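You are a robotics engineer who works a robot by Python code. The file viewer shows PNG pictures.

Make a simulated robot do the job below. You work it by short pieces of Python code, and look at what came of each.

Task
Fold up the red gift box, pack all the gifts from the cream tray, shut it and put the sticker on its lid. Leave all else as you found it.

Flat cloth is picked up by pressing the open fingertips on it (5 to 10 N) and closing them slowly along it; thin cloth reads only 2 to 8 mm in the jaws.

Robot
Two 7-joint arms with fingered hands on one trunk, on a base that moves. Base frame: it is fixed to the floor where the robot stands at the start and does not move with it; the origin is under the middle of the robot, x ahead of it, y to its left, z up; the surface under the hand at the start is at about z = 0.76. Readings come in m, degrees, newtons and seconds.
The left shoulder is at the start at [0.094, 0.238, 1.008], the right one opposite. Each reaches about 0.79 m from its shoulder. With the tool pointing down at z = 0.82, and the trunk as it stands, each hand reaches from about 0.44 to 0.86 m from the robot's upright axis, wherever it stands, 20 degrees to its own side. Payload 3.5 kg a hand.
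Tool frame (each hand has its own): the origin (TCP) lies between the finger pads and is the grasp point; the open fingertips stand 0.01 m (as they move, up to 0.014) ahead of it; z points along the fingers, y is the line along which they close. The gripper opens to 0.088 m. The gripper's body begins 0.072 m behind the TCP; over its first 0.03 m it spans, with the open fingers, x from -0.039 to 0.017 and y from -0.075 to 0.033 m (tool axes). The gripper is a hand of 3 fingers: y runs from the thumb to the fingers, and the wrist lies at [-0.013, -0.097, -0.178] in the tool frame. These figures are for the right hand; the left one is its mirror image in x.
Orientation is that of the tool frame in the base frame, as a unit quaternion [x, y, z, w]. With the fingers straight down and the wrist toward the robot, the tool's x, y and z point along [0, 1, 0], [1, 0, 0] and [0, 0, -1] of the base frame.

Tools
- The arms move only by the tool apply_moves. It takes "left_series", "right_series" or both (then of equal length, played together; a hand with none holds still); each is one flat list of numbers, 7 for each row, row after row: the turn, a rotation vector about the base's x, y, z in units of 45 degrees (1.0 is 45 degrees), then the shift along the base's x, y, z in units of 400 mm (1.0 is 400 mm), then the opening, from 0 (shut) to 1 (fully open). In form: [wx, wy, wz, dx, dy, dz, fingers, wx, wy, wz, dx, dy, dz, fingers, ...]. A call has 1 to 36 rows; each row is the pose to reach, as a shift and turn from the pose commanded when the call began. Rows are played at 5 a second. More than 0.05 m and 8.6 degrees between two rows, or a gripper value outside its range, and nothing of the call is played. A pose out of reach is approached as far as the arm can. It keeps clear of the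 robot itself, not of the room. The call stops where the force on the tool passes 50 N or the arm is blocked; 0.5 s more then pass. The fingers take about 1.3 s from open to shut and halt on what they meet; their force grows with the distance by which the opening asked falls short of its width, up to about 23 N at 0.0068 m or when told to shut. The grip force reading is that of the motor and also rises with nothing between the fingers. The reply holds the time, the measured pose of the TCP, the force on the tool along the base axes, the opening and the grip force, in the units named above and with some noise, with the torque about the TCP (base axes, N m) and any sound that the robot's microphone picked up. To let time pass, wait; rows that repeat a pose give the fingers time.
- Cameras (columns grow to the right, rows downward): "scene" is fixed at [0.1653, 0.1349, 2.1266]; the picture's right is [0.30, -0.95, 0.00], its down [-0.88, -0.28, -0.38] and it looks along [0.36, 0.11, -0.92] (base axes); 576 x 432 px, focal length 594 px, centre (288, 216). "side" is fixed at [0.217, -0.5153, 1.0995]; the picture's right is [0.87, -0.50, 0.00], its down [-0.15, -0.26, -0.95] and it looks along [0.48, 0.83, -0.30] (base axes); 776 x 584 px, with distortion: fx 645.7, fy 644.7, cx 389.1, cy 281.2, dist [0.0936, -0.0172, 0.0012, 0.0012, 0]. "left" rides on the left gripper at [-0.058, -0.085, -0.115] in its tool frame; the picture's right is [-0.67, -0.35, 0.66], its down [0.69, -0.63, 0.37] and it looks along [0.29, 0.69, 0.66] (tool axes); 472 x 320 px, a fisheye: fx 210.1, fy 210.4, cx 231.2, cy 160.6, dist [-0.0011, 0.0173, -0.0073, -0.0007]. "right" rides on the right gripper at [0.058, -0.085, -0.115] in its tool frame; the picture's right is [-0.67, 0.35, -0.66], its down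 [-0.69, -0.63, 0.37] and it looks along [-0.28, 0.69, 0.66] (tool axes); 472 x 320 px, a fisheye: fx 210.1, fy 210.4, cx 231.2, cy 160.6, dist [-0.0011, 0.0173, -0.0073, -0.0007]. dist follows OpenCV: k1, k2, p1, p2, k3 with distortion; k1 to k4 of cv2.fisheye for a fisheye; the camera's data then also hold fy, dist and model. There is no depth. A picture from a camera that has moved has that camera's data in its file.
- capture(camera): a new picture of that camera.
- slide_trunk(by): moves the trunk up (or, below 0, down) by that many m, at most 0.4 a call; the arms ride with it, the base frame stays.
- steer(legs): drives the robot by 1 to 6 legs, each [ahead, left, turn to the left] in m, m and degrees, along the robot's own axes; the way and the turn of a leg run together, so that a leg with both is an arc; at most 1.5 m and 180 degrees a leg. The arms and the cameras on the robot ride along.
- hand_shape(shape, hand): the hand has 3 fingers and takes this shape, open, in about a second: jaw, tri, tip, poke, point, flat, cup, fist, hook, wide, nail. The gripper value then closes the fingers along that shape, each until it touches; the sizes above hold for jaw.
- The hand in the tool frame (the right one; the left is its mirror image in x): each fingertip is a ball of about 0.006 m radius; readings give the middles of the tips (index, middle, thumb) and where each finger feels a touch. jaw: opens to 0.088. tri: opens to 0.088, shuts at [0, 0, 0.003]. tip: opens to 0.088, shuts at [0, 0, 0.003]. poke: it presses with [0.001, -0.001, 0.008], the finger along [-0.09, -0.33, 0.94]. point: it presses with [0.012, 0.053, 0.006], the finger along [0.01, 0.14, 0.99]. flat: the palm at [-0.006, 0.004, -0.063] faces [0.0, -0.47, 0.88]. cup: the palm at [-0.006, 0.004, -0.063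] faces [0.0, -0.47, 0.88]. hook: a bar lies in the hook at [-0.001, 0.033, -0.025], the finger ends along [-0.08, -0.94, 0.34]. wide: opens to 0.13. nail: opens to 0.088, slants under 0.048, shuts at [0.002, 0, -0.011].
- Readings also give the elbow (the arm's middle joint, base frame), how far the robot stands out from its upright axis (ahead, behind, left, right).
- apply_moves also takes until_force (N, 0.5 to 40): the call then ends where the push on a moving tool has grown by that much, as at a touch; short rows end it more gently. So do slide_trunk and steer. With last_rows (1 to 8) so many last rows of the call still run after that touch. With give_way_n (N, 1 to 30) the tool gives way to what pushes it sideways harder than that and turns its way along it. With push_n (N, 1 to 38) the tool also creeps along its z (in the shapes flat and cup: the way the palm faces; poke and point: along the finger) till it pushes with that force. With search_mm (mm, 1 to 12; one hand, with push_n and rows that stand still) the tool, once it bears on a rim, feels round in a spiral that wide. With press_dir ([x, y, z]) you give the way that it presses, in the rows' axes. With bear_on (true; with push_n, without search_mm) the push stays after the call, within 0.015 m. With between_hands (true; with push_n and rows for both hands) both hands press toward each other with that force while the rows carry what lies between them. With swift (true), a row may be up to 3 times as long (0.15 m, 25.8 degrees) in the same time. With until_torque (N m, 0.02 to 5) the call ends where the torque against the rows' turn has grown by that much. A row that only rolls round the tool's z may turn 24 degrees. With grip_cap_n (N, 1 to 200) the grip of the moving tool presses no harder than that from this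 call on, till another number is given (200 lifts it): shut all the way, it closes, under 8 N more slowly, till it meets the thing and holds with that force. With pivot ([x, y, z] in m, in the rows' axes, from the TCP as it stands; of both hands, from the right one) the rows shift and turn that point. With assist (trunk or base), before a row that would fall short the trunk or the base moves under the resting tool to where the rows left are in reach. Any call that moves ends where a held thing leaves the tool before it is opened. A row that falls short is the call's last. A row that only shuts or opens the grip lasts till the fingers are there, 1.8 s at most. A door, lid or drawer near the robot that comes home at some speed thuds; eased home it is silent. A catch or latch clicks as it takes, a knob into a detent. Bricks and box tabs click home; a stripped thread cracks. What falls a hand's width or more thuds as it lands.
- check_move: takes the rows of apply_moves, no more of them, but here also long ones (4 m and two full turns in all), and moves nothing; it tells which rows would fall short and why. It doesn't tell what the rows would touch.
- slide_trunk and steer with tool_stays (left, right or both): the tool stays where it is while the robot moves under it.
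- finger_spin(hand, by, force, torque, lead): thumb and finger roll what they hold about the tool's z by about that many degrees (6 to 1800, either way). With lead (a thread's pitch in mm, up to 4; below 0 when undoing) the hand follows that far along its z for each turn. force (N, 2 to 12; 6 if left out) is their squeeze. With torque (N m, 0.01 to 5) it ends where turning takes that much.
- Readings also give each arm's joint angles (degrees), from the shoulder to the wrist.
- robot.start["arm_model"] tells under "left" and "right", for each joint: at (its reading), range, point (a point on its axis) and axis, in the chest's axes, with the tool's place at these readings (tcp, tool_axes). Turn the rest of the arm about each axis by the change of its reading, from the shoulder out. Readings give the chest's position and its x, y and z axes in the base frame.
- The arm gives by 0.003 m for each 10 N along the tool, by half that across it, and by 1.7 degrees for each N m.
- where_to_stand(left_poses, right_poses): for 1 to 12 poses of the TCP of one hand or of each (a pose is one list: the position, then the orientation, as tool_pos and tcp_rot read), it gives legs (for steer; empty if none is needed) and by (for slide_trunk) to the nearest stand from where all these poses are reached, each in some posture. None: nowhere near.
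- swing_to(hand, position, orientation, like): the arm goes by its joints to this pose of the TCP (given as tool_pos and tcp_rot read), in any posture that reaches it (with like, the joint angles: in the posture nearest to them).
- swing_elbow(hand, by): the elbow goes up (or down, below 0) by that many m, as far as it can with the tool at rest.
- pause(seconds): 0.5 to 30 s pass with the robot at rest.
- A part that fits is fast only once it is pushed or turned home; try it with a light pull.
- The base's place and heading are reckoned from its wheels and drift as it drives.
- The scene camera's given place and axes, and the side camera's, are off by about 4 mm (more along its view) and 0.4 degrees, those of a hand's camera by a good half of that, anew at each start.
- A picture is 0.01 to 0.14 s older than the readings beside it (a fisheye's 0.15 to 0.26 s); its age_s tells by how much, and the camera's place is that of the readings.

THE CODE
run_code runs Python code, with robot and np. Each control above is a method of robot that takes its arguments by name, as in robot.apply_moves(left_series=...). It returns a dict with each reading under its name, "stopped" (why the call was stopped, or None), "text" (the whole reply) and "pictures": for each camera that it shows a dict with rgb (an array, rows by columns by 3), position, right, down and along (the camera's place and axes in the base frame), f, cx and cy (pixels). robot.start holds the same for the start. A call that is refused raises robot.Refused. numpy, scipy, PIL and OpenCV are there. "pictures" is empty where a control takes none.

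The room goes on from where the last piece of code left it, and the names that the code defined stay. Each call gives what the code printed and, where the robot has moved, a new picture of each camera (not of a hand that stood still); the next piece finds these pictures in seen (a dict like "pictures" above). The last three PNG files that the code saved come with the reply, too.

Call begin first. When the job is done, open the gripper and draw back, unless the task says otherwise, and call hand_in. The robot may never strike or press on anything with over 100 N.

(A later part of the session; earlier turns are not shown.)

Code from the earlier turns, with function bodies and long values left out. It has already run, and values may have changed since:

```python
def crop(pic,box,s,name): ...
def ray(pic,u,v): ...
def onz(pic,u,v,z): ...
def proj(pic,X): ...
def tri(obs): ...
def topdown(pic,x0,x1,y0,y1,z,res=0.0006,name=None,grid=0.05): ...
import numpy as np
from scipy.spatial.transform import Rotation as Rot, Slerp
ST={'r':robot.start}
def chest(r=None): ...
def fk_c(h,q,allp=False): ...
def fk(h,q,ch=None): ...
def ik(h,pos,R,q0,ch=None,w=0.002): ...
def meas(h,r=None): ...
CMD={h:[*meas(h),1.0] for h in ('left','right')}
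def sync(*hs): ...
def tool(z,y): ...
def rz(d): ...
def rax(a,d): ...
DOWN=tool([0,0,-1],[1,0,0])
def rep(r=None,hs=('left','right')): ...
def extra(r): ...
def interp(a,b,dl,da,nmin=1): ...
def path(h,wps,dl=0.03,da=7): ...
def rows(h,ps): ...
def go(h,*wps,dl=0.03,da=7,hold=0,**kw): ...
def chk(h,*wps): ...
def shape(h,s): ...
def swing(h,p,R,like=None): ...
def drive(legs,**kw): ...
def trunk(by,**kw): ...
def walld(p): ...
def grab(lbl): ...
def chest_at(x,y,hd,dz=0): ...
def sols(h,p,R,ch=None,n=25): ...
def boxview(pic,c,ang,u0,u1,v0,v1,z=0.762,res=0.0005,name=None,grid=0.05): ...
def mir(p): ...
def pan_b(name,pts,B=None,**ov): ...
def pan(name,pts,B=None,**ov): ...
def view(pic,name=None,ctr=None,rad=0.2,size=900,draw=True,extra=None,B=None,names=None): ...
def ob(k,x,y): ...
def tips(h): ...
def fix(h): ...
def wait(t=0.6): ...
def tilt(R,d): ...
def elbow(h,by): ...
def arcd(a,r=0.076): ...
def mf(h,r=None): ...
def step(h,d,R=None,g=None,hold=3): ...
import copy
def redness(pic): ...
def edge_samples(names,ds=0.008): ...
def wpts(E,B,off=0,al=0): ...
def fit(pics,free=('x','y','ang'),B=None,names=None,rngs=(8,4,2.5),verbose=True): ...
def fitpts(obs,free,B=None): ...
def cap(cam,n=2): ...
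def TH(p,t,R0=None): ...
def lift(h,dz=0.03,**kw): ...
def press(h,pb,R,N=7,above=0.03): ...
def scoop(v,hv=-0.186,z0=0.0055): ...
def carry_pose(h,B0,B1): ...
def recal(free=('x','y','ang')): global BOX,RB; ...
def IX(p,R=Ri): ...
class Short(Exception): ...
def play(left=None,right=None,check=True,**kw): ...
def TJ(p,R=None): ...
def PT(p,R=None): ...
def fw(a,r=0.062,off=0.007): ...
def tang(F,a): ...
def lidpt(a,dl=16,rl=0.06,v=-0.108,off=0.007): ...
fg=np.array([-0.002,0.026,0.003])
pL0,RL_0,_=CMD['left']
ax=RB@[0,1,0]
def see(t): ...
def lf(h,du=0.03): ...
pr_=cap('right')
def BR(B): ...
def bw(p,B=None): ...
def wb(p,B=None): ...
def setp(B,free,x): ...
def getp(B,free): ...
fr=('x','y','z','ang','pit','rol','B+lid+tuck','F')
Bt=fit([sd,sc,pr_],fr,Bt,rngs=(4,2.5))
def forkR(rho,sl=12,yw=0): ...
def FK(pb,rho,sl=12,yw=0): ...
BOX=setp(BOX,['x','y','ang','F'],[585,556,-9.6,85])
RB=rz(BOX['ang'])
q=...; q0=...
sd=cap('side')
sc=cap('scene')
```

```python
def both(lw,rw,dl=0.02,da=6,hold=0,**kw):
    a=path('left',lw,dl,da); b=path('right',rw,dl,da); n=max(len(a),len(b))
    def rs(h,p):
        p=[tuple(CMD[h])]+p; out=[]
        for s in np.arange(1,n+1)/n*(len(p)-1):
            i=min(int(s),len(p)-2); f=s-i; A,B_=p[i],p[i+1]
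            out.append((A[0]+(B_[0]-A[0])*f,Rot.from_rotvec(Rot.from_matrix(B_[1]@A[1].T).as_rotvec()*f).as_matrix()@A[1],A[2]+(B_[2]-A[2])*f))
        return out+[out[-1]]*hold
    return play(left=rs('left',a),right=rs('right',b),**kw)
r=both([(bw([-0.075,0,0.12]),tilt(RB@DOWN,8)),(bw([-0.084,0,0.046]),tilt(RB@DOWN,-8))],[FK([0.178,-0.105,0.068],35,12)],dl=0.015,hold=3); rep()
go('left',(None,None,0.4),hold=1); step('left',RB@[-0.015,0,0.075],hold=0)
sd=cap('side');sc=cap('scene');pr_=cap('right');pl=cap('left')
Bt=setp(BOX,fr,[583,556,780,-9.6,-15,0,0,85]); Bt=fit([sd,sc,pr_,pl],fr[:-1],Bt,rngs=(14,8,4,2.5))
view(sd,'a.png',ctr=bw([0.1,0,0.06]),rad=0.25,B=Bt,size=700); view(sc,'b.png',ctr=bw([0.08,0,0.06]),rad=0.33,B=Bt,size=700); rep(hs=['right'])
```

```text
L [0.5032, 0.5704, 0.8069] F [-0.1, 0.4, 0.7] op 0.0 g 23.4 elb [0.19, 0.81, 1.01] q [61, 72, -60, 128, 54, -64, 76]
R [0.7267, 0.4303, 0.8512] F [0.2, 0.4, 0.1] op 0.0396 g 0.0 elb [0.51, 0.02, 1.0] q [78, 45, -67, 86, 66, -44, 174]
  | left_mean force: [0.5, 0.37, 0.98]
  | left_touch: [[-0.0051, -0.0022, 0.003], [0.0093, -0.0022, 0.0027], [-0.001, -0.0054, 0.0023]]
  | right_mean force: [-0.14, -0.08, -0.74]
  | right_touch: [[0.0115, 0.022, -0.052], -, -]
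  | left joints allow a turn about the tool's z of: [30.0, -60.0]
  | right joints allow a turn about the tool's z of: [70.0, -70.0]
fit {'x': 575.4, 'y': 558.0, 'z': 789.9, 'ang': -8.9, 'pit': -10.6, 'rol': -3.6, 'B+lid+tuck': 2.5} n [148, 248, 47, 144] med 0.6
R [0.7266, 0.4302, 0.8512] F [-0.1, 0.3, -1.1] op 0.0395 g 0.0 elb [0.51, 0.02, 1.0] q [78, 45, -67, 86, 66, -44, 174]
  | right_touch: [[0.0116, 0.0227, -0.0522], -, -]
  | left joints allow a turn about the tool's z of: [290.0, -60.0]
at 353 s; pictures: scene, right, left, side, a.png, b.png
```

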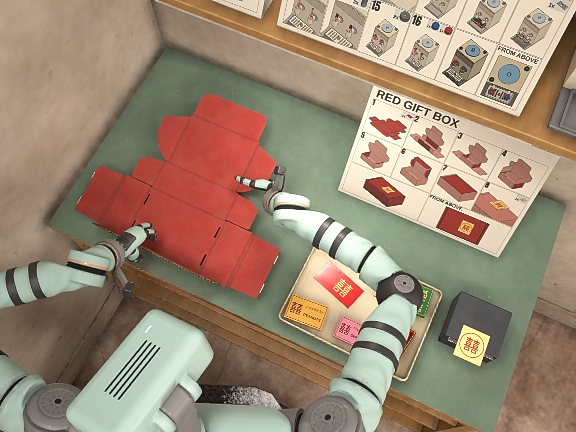

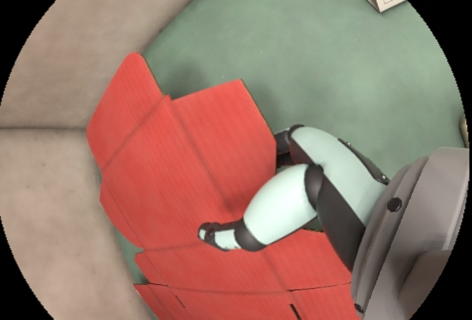

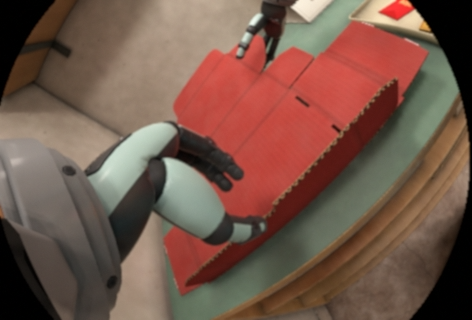

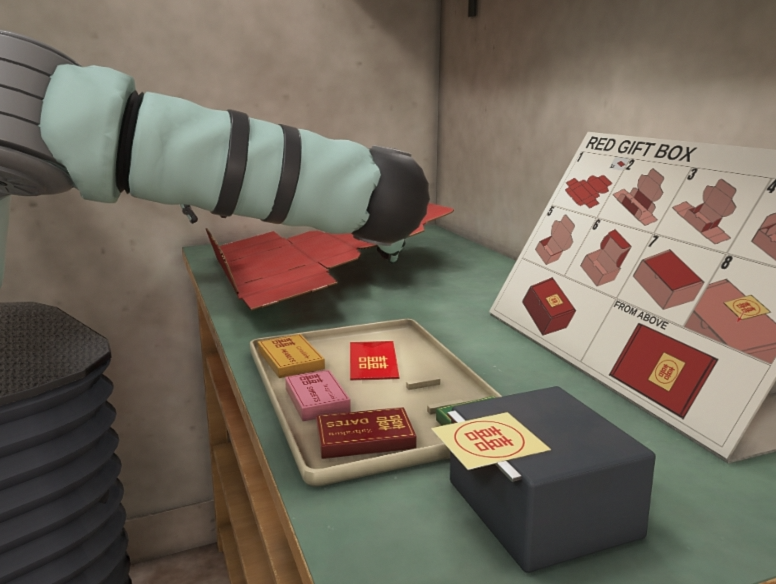

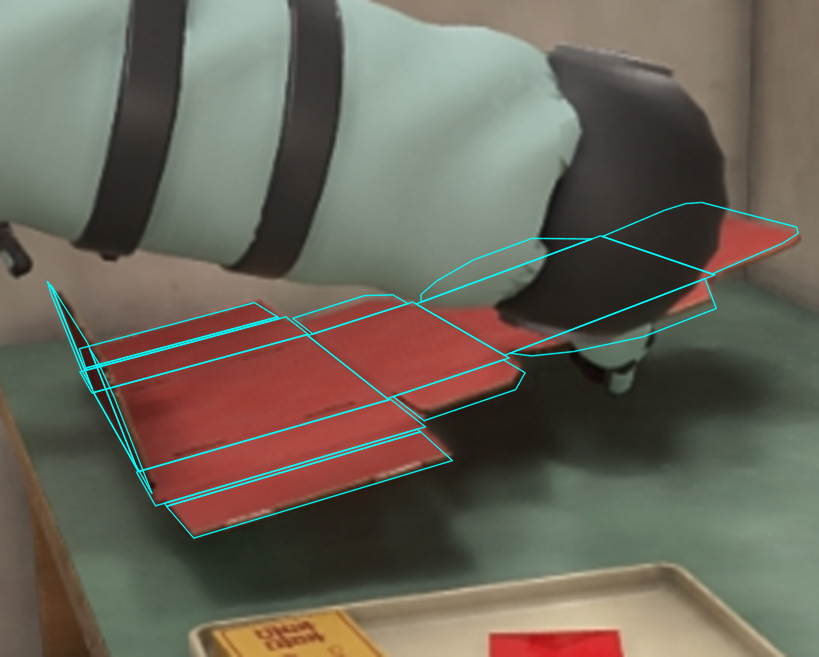

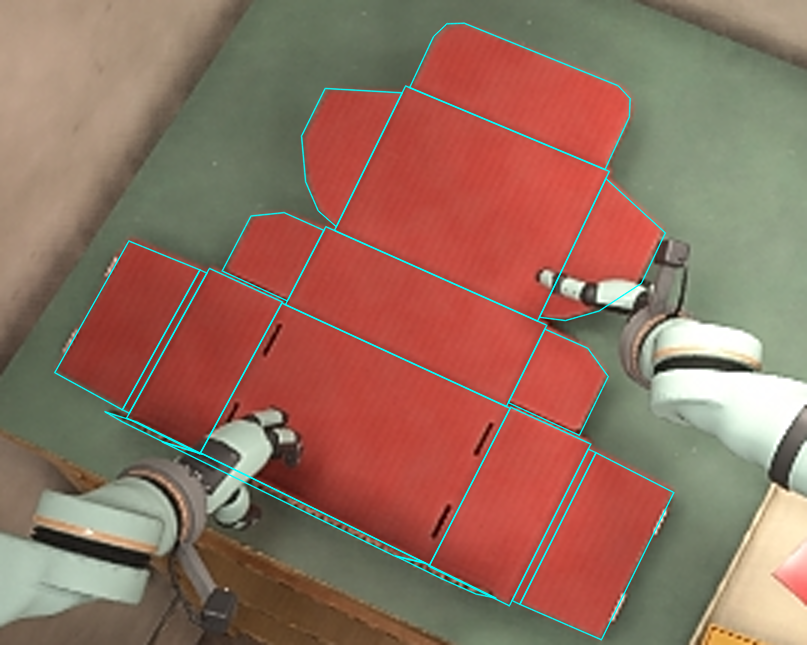

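```python
BOX=setp(BOX,['x','y','ang'],[578,558,-8.9]); RB=rz(BOX['ang'])
Rh=tilt(RB@rz(-45)@DOWN,-1.3)
go('left',(bw([-0.03,0.0,0.125]),Rh,1.0)); go('left',(bw([0.003,0.005,0.10]),)); fix('left'); rep(hs=['left'])
go('left',(bw([0.003,0.005,0.012]),),dl=0.008)
r=go('left',(None,),hold=8,push_n=10,bear_on=True); rep(); print(wb(tips('left')).round(3))
sd=cap('side');sc=cap('scene');pr_=cap('right');pl=cap('left')
BOX=setp(BOX,['B','lid','tuck','dR'],[30,10,0,10]); BOX=fit([sd,sc,pr_,pl],('x','y','ang','B','lid','dR'),rngs=(14,8,4,2.5))
view(sd,'a.png',ctr=bw([0.1,0,0.06]),rad=0.25,size=700); view(sc,'b.png',ctr=bw([0.08,0,0.06]),rad=0.33,size=700);
```

```text
L [0.5789, 0.5629, 0.8592] F [-0.1, -0.1, -0.5] op 0.0879 g 0.1 elb [0.27, 0.78, 1.04] q [78, 62, -59, 94, 116, -64, -8]
  | right_touch: [[0.0121, 0.0236, -0.0514], -, -]
  | left joints allow a turn about the tool's z of: [80.0, -170.0]
L [0.5804, 0.5625, 0.7713] F [-1.6, 0.8, 11.2] op 0.0813 g 0.1 elb [0.27, 0.77, 0.99] q [68, 56, -60, 89, 109, -56, -16]
R [0.7267, 0.4285, 0.8514] F [1.6, -0.4, -1.4] op 0.04 g 0.1 elb [0.51, 0.02, 1.0] q [78, 45, -67, 86, 66, -44, 174]
  | left_mean force: [0.1, -0.01, 8.81]
  | left_still pressing with: 10
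  | left_touch: [-, [0.0078, 0.0512, 0.0082], [-0.0011, -0.0522, 0.0055]]
  | right_mean force: [0.57, -0.6, -2.14]
  | right_touch: [[0.0077, 0.0218, -0.0512], [-0.0094, 0.0218, 0.0029], -]
  | left joints allow a turn about the tool's z of: [220.0, -120.0]
[[ 0.034 -0.033  0.01 ]
 [ 0.044 -0.024  0.009]
 [-0.033  0.04   0.008]]
fit {'x': 577.2, 'y': 558.8, 'ang': -8.8, 'B': 31.9, 'lid': 5.4, 'dR': 10.9} n [161, 239, 42, 107] med 0.63
at 362 s; pictures: scene, left, side, a.png, b.png
```

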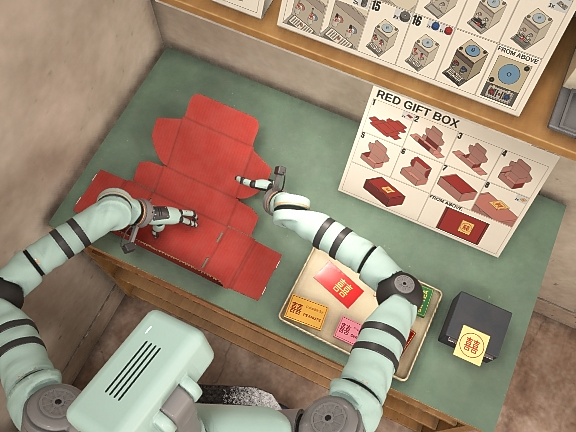

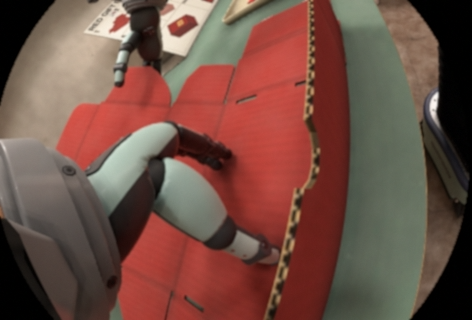

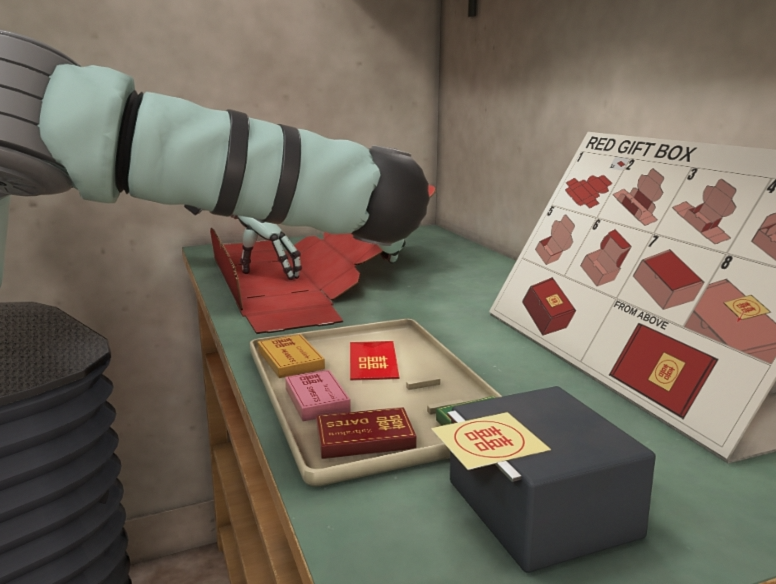

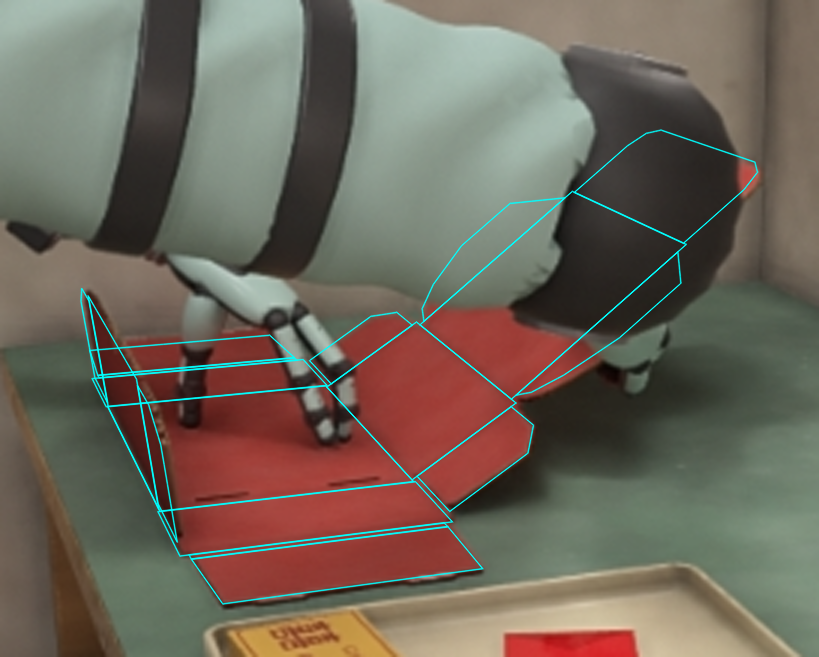

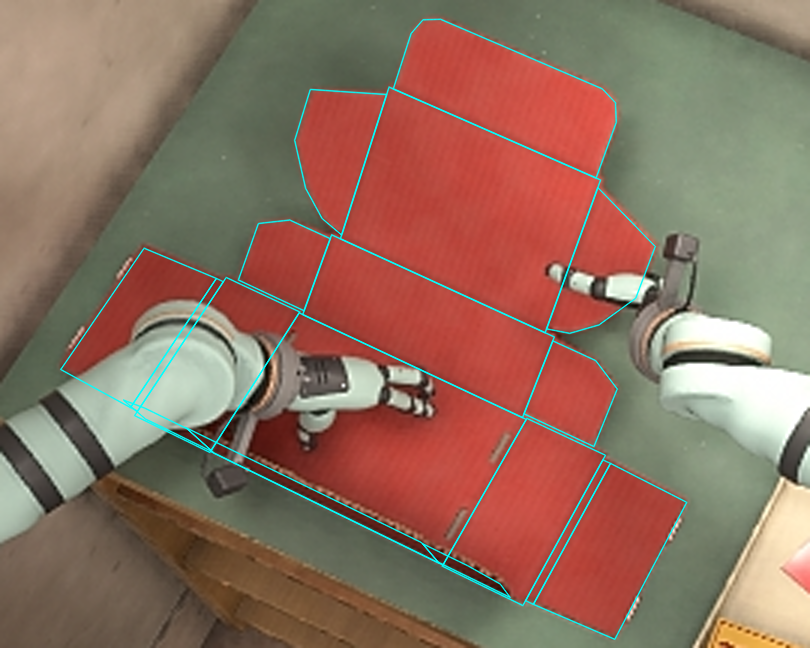

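```python
RB=rz(BOX['ang'])
print(wb(tips('right')).round(3), lidpt(32,6,0.06))
for a,rho,sl in [(40,45,13),(52,58,15),(65,72,17),(78,85,19),(88,92,21),(96,96,22)]:
    go('right',FK(lidpt(a,8,0.058,-0.104,0.009),rho,sl),dl=0.01,hold=3); F=mf('right')@RB
    print(a,F.round(2),ST['r'].get('right_touch'),(mf('left')@RB).round(1),np.round(ST['r']['right_elbow'],2),np.round(ST['r']['right_joint angles']))
    if np.linalg.norm(F)>5: break
sd=cap('side');sc=cap('scene');pr_=cap('right');pl=cap('left')
BOX=setp(BOX,['B','lid','tuck','dR'],[a,8,0,10]); BOX=fit([sd,sc,pr_,pl],('x','y','ang','B','lid'),rngs=(14,8,4,2.5))
view(sd,'a.png',ctr=bw([0.03,0,0.1]),rad=0.25,size=700); view(sc,'b.png',ctr=bw([0.03,0,0.06]),rad=0.3,size=700);
```

```text
[[ 0.186 -0.107  0.071]
 [ 0.175 -0.109  0.064]
 [ 0.153 -0.099  0.11 ]] [ 0.18299779 -0.108       0.07010772]
40 [ 1.31 -2.11 -1.19] [[0.009, 0.0202, -0.0558], [-0.0087, 0.021, 0.003], None] [-0.6 -0.6 10. ] [0.51 0.02 0.97] [ 72.  43. -59.  92.  54. -51. 173.]
52 [ 1.52  0.06 -1.24] [[0.0051, 0.0209, 0.0033], [-0.0092, 0.0208, 0.0031], None] [-1.  -0.4 10. ] [0.49 0.02 0.93] [ 64.  40. -49. 100.  43. -60. 167.]
65 [ 1.68 -0.1  -0.69] [[0.005, 0.0209, 0.0034], [-0.0085, 0.0197, 0.0032], None] [-1.6  0.  10.9] [0.47 0.02 0.9 ] [ 58.  36. -45. 107.  31. -64. 159.]
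78 [ 1.57 -0.25 -0.32] [[0.0056, 0.021, 0.0046], [-0.0085, 0.0204, 0.0037], None] [-1.4  0.4 10.7] [0.44 0.02 0.87] [ 51.  32. -42. 112.  20. -64. 147.]
88 [ 1.27 -0.65 -0.11] [[0.0055, 0.0202, 0.0039], [-0.0093, 0.0214, 0.0043], None] [-1.3  0.   9.8] [0.44 0.02 0.87] [ 50.  32. -44. 116.  16. -65. 144.]
96 [ 1.38 -0.08  0.11] [None, [-0.0094, 0.0208, 0.0036], None] [-0.1 -0.3 10.6] [0.44 0.02 0.86] [ 49.  33. -47. 118.  12. -65. 144.]
fit {'x': 575.7, 'y': 560.9, 'ang': -8.5, 'B': 91.2, 'lid': 13.4} n [20, 198, 30, 95] med 0.66
at 374 s; pictures: scene, right, side, a.png, b.png
```

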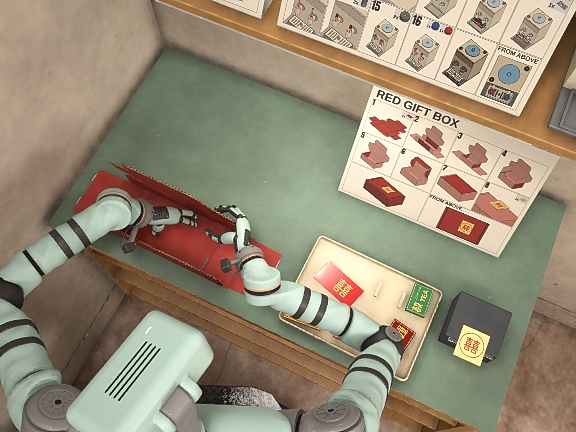

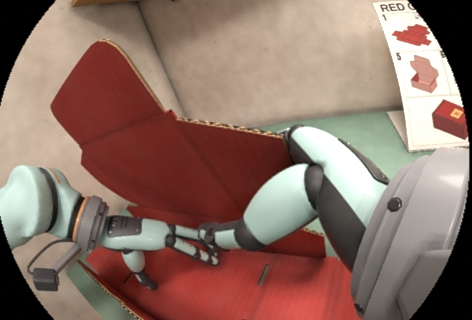

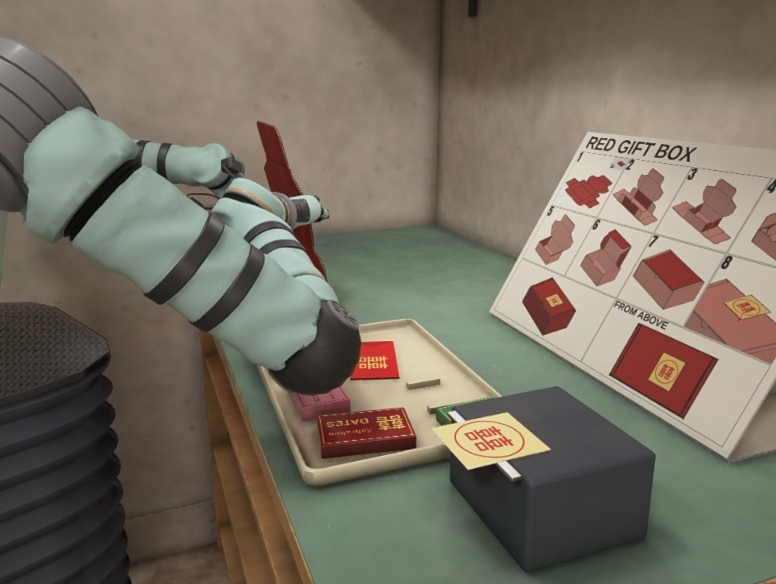

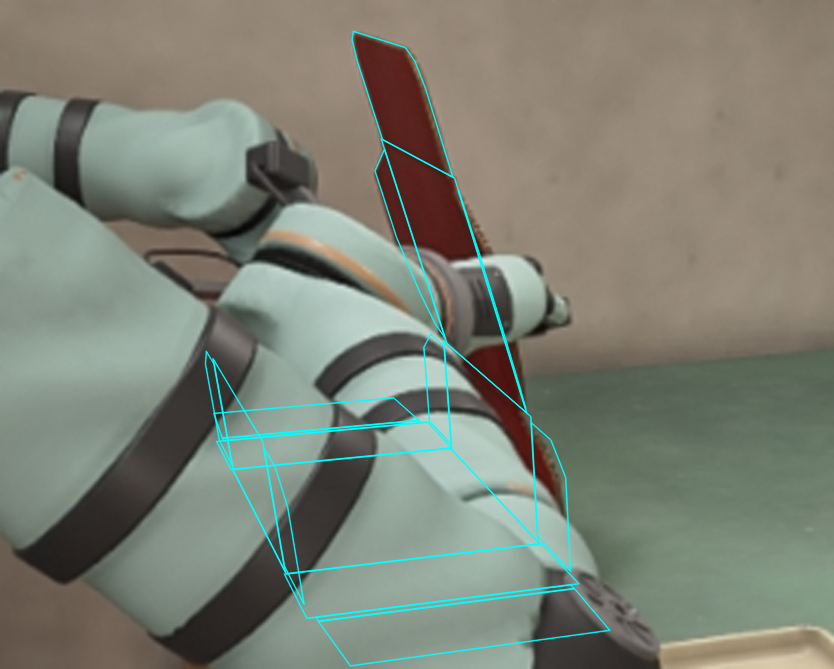

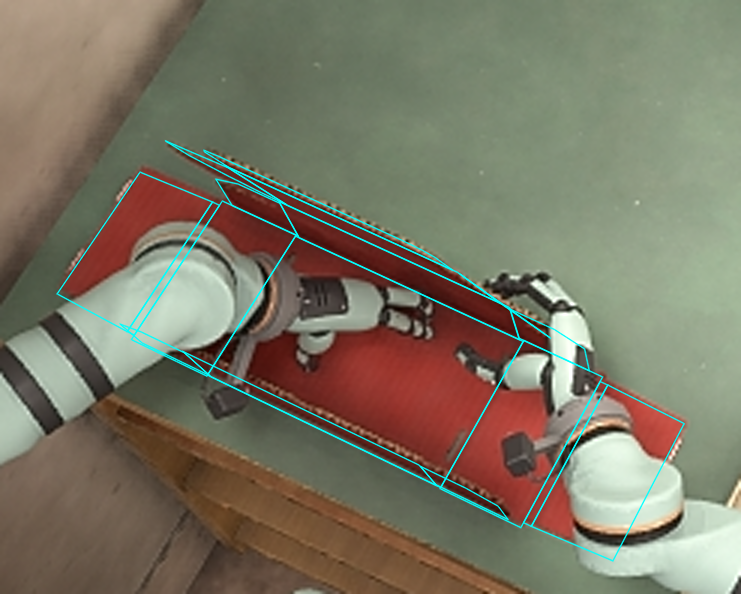

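```python
RB=rz(BOX['ang'])
elbow('right',0.05); rep(hs=['right'])
go('right',FK(lidpt(80,4,0.058,-0.104,0.009),85,21),FK(lidpt(60,0,0.058,-0.104,0.009),70,19),dl=0.012,hold=2); print(mf('right'),ST['r'].get('right_touch'))
lift('left',0.11); Rg=tilt(RB@DOWN,-12)
go('left',(bw([-0.08,-0.025,0.115]),Rg,0.45)); fix('left')
sd=cap('side');sc=cap('scene');pr_=cap('right');pl=cap('left')
BOX=setp(BOX,['B','lid','dR'],[60,0,0]); BOX=fit([sd,sc,pr_,pl],('x','y','ang','B','lid','F'),rngs=(14,8,4,2.5)); RB=rz(BOX['ang'])
view(sd,'a.png',ctr=bw([0.03,0,0.1]),rad=0.25,size=700); view(sc,'b.png',ctr=bw([0.03,0,0.06]),rad=0.3,size=700); rep()
```

```text
R [0.5882, 0.4507, 0.8909] F [0.6, 0.5, -0.1] op 0.0397 g 0.2 elb [0.48, 0.01, 0.91] q [59, 40, -59, 118, 10, -67, 161]
  | left_still pressing with: 10
  | left_touch: [-, [0.0084, 0.0513, 0.0093], [-0.0035, -0.0513, 0.0068]]
  | right_touch: [-, [-0.0104, 0.0206, 0.004], -]
[ 0.02 -0.02 -0.68] None
fit {'x': 577.5, 'y': 562.6, 'ang': -9.0, 'B': 67.8, 'lid': 0.6, 'F': 78.2} n [21, 229, 36, 178] med 0.35
L [0.4935, 0.5478, 0.8738] F [0.3, -0.7, 1.0] op 0.0396 g 0.0 elb [0.21, 0.81, 1.05] q [68, 75, -58, 137, 59, -74, 86]
R [0.6751, 0.4445, 0.8804] F [-0.5, -0.7, -0.3] op 0.0398 g 0.0 elb [0.46, 0.04, 0.89] q [57, 32, -41, 102, 35, -65, 152]
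  | left joints allow a turn about the tool's z of: [300.0, -50.0]
at 383 s; pictures: scene, right, left, side, a.png, b.png
```

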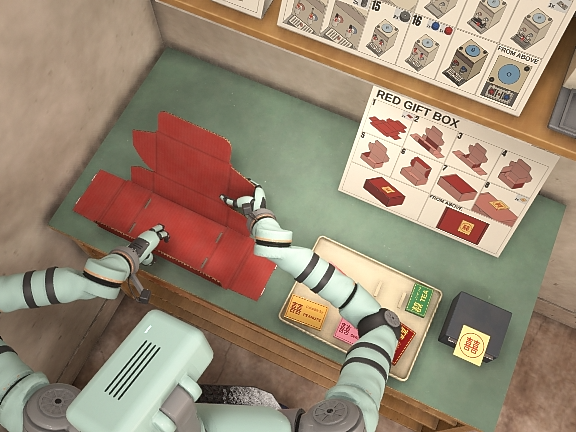

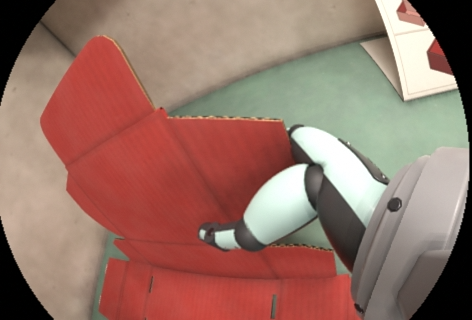

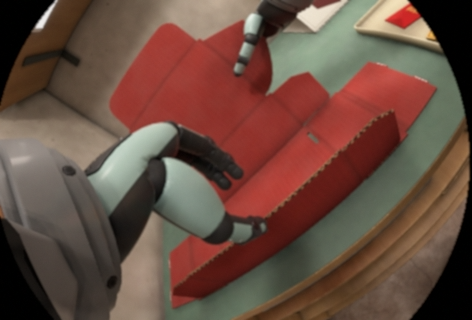

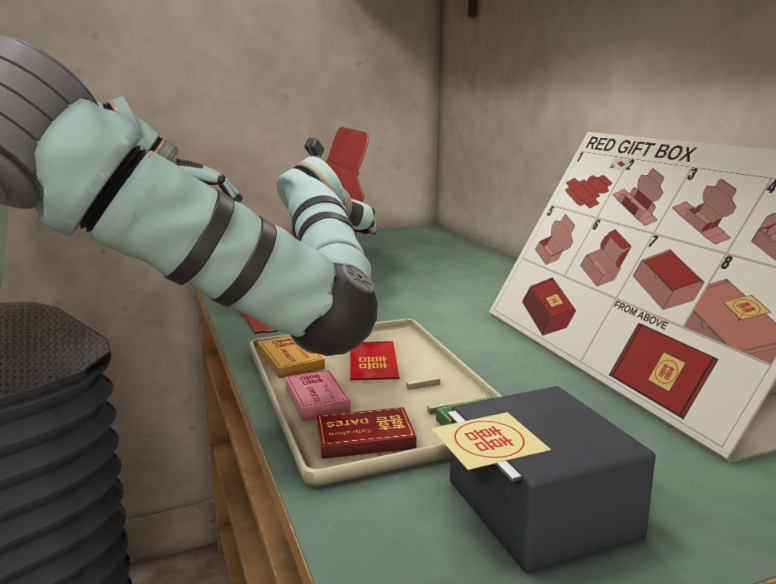

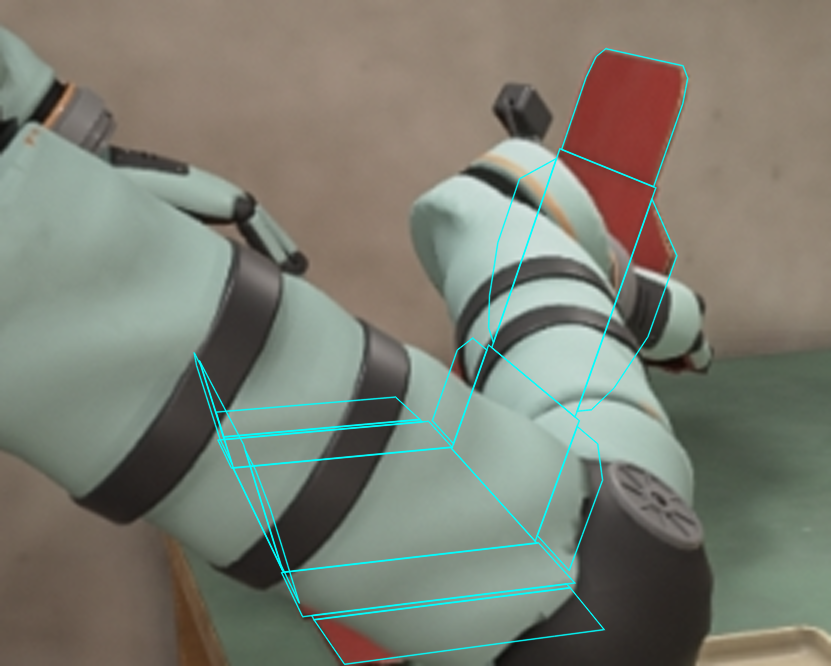

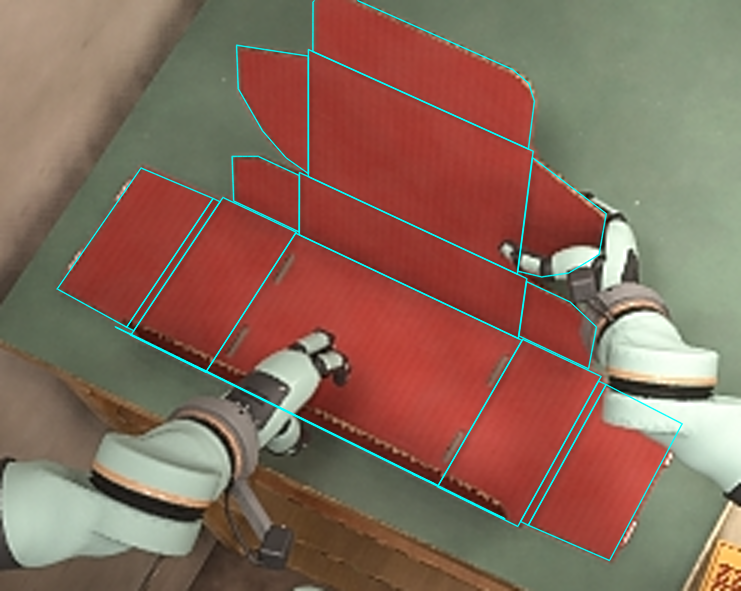

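```python
go('left',(bw([-0.080,-0.025,0.048]),),dl=0.015); go('left',(None,None,0.0),hold=2)
r=go('left',(None,),hold=6,push_n=5,press_dir=[0,0,-1],bear_on=True); rep(hs=['left'])
def upelb(h,z):
    e=ST['r'][h+'_elbow'][2]
    if e<z-0.015:
        try: elbow(h,z-e)
        except robot.Refused as x: print(x)
for a,rho,sl in [(75,85,23),(88,95,26),(98,100,28),(106,103,30),(113,105,30)]:
    upelb('right',0.95)
    go('right',FK(lidpt(a,12,0.058,-0.104,0.009),rho,sl),dl=0.01,hold=3); F=mf('right')@RB
    print(a,F.round(2),ST['r'].get('right_touch'),(mf('left')@RB).round(1),np.round(ST['r']['right_elbow'],2),np.round(ST['r']['right_joint angles']))
    if np.linalg.norm(F)>5: break
sd=cap('side');sc=cap('scene');pr_=cap('right');pl=cap('left')
BOX=setp(BOX,['B','lid','tuck','dR'],[a,12,0,10]); BOX=fit([sd,sc,pr_,pl],('x','y','ang','B','lid'),rngs=(14,8,4,2.5))
view(sd,'a.png',ctr=bw([0.03,0,0.1]),rad=0.25,size=700); view(pl,'b.png',ctr=bw([0.03,-0.05,0.06]),rad=0.3,size=700);
```

```text
L [0.4956, 0.5487, 0.8096] F [-0.3, 0.7, 3.8] op 0.0 g 22.8 elb [0.2, 0.81, 1.0] q [58, 70, -60, 133, 44, -69, 85]
  | left_mean force: [-0.05, 0.65, 4.46]
  | left_still pressing with: 5
  | left_touch: [[-0.0065, -0.0003, 0.0031], [0.0078, -0.0002, 0.0035], [-0.001, -0.0039, 0.0009]]
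  | right_mean force: [0.07, -0.08, -0.32]
  | left joints allow a turn about the tool's z of: [40.0, -60.0]
75 [ 0.18 -0.77 -0.17] None [-0.3  2.5  5.5] [0.48 0.01 0.92] [ 62.  40. -54. 112.  24. -66. 159.]
88 [ 0.7  -0.66 -0.06] None [-0.6  1.3  5.1] [0.48 0.01 0.92] [ 62.  40. -58. 116.  18. -69. 156.]
98 [ 0.65 -1.91  0.36] [[0.005, 0.0216, 0.0047], [-0.0094, 0.0212, 0.0041], None] [-1.   0.1  5.5] [0.48 0.01 0.93] [ 63.  41. -62. 119.  15. -71. 156.]
106 [ 1.71 -0.11  0.75] [None, [-0.0086, 0.0217, 0.0051], None] [-1.1 -0.2  5.6] [0.49 0.01 0.93] [ 64.  41. -65. 121.  15. -74. 157.]
113 [0.88 0.35 0.95] [None, [-0.0102, 0.0215, 0.005], None] [-1.6 -0.6  5.4] [0.48 0.02 0.93] [ 65.  41. -69. 123.  12. -76. 160.]
fit {'x': 575.8, 'y': 562.0, 'ang': -8.9, 'B': 102.1, 'lid': 25.7} n [90, 221, 28, 119] med 0.38
at 400 s; pictures: scene, right, left, side, a.png, b.png
```

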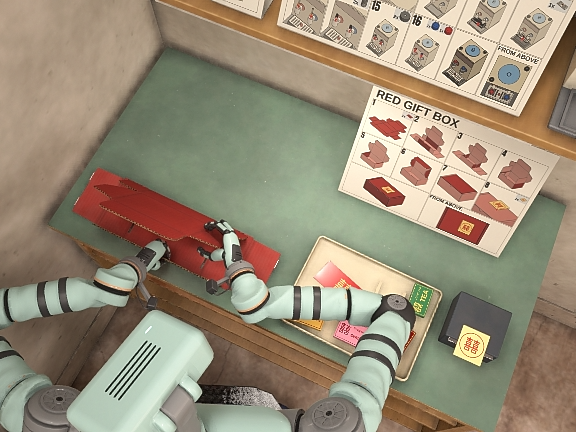

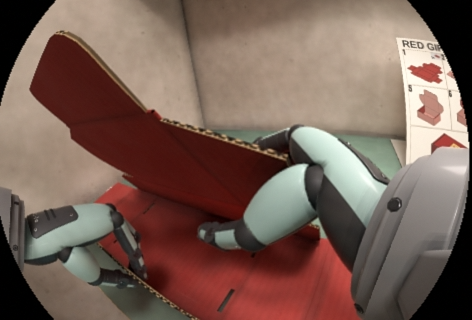

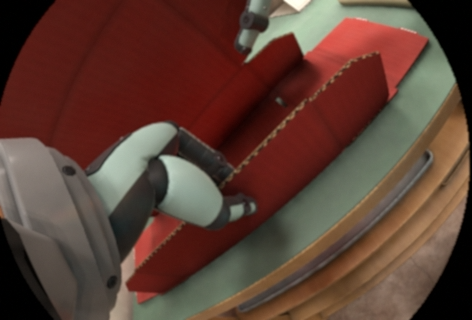

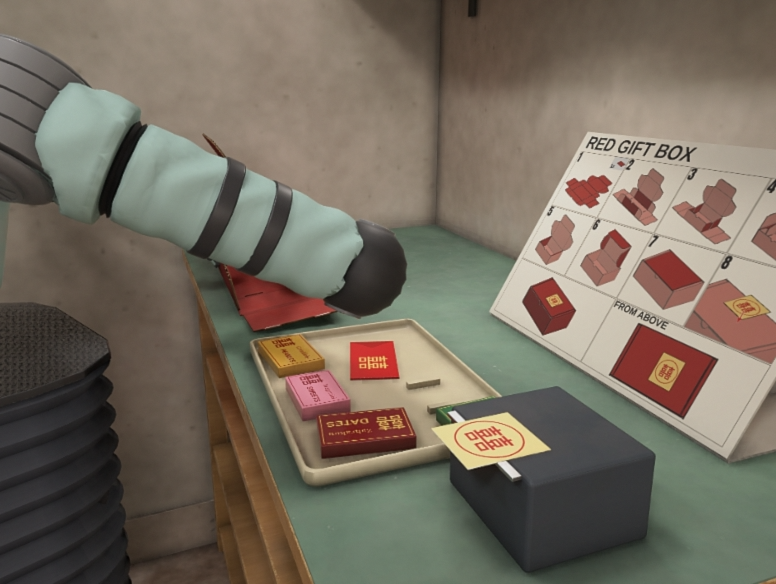

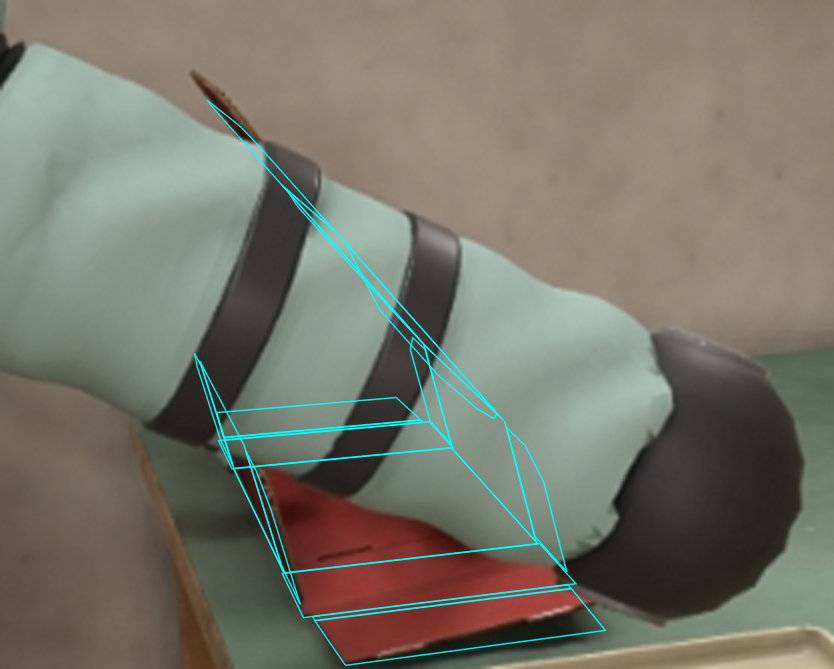

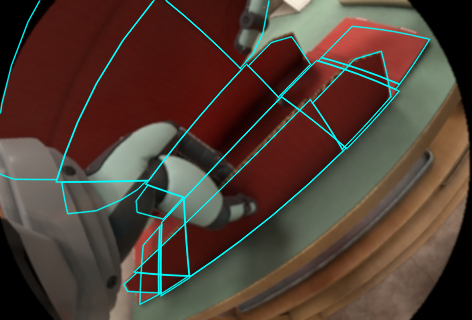

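```python
Bt=setp(BOX,['z','pit','B','lid'],[769,-7,104,14]); Bt=fit([sd,sc,pr_,pl],('x','y','z','ang','pit','B','lid'),Bt,rngs=(8,4,2.5))
for a,rho,sl,rl in [(118,107,30,0.053),(123,110,30,0.048)]:
    upelb('right',0.95)
    go('right',FK(lidpt(a,12,rl,-0.104,0.009),rho,sl),dl=0.01,hold=3); F=mf('right')@RB
    print(a,F.round(2),ST['r'].get('right_touch'),(mf('left')@RB).round(1),ST['r'].get('left_touch'),np.round(ST['r']['right_elbow'],2),np.round(ST['r']['right_joint angles']))
sd=cap('side');sc=cap('scene');pr_=cap('right');pl=cap('left')
Bt=setp(Bt,['z','pit','B','lid'],[766,-4,117,14]); Bt=fit([sd,sc,pr_,pl],('x','y','z','ang','pit','B','lid'),Bt,rngs=(12,8,4,2.5))
view(sd,'a.png',ctr=bw([0.03,0,0.1]),rad=0.25,size=700,B=Bt); view(pr_,'b.png',ctr=bw([-0.03,0,0.1]),rad=0.25,size=800,B=Bt);
```

```text
fit {'x': 576.3, 'y': 560.7, 'z': 769.2, 'ang': -8.9, 'pit': -8.6, 'B': 98.0, 'lid': 23.4} n [77, 168, 6, 141] med 0.35
118 [ 1.63 -0.09  0.98] [None, [-0.0104, 0.0219, 0.0047], None] [-1.2 -0.7  4.6] [[-0.0065, -0.0014, 0.003], [0.0108, -0.001, 0.0021], [-0.0002, -0.0042, 0.0013]] [0.49 0.01 0.94] [ 67.  41. -73. 123.   8. -76. 162.]
123 [1.05 0.41 0.82] [None, [-0.0113, 0.021, 0.0046], None] [-0.3 -0.1  5.7] [[-0.0063, -0.0013, 0.0034], [0.0099, -0.0005, 0.0018], [-0.0001, -0.0039, 0.0019]] [0.48 0.01 0.92] [ 63.  40. -72. 122.   3. -73. 159.]
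fit {'x': 576.9, 'y': 562.2, 'z': 764.6, 'ang': -9.0, 'pit': -4.6, 'B': 117.5, 'lid': 12.8} n [79, 201, 43, 148] med 0.36
at 404 s; pictures: scene, right, side, a.png, b.png
```

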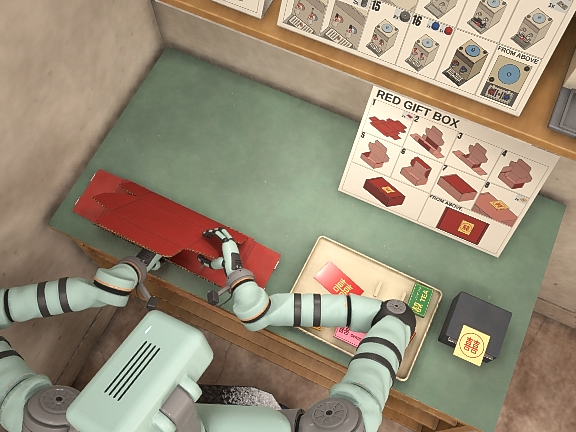

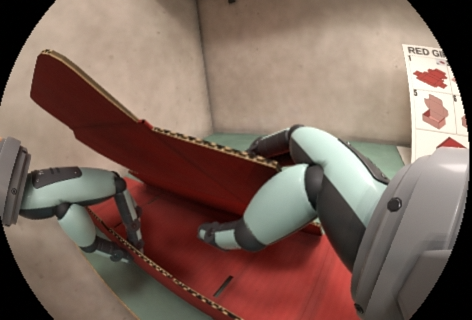

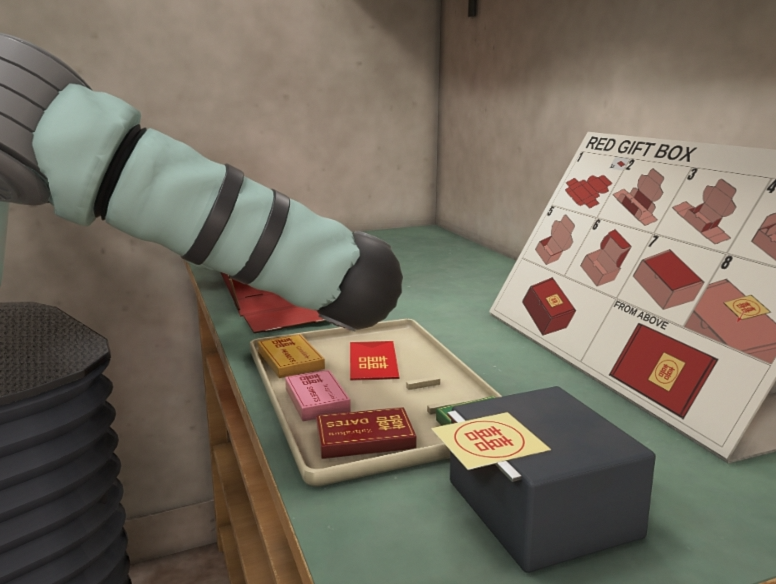

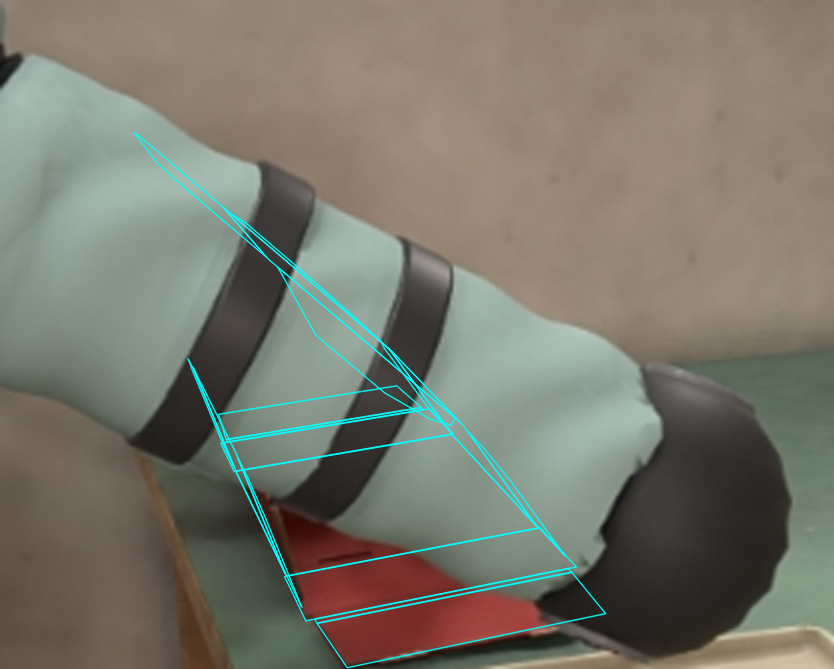

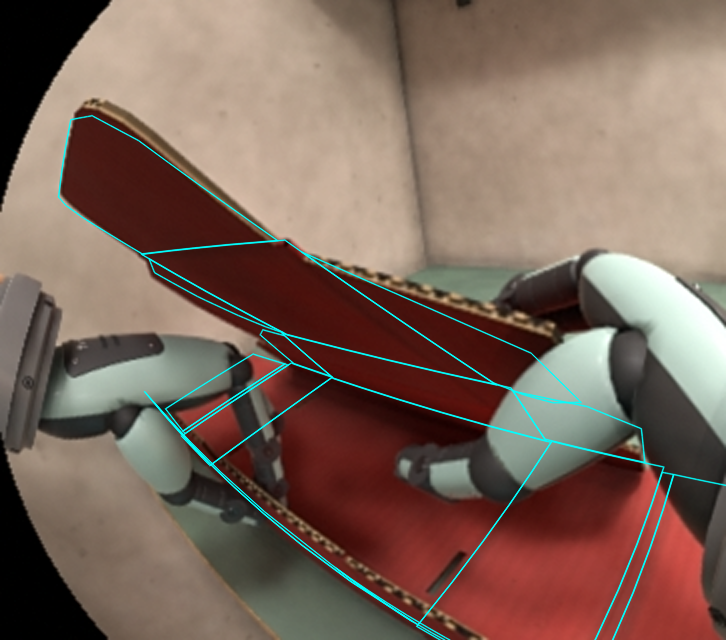

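```python
go('right',FK(lidpt(105,8,0.058,-0.104,0.009),100,28),FK(lidpt(88,0,0.06,-0.104,0.02),90,25),dl=0.012,hold=2); print(mf('right'),ST['r'].get('right_touch'))
upelb('right',0.97)
step('right',RB@[0,-0.09,0.03],hold=0)
sync('left'); go('left',(None,None,0.45),hold=1); step('left',RB@[-0.015,0,0.07],hold=0)
sd=cap('side');sc=cap('scene');pr_=cap('right');pl=cap('left')
BOX=setp(BOX,['B','lid','tuck','dR'],[90,1,0,0]); BOX=fit([sd,sc,pr_,pl],('x','y','ang','B','lid','F'),rngs=(12,8,4,2.5)); RB=rz(BOX['ang'])
view(sd,'a.png',ctr=bw([0.03,0,0.1]),rad=0.25,size=700); view(pr_,'b.png',ctr=bw([0.0,0,0.1]),rad=0.25,size=800); view(sc,'c.png',ctr=bw([0.03,0,0.06]),rad=0.3,size=700); rep()
```

```text
[0.21 0.08 0.47] None
fit {'x': 576.7, 'y': 561.0, 'ang': -9.1, 'B': 93.8, 'lid': -1.2, 'F': 78.3} n [99, 227, 55, 146] med 0.4
L [0.4791, 0.5512, 0.8761] F [-0.7, 0.2, -0.9] op 0.0393 g 0.0 elb [0.19, 0.82, 1.04] q [65, 77, -55, 140, 59, -74, 87]
R [0.6106, 0.3622, 0.9253] F [-0.3, 0.2, 0.1] op 0.04 g 0.0 elb [0.46, -0.07, 0.95] q [56, 57, -48, 129, 30, -66, 155]
  | left joints allow a turn about the tool's z of: [300.0, -50.0]
at 411 s; pictures: scene, right, left, side, a.png, b.png, c.png
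```

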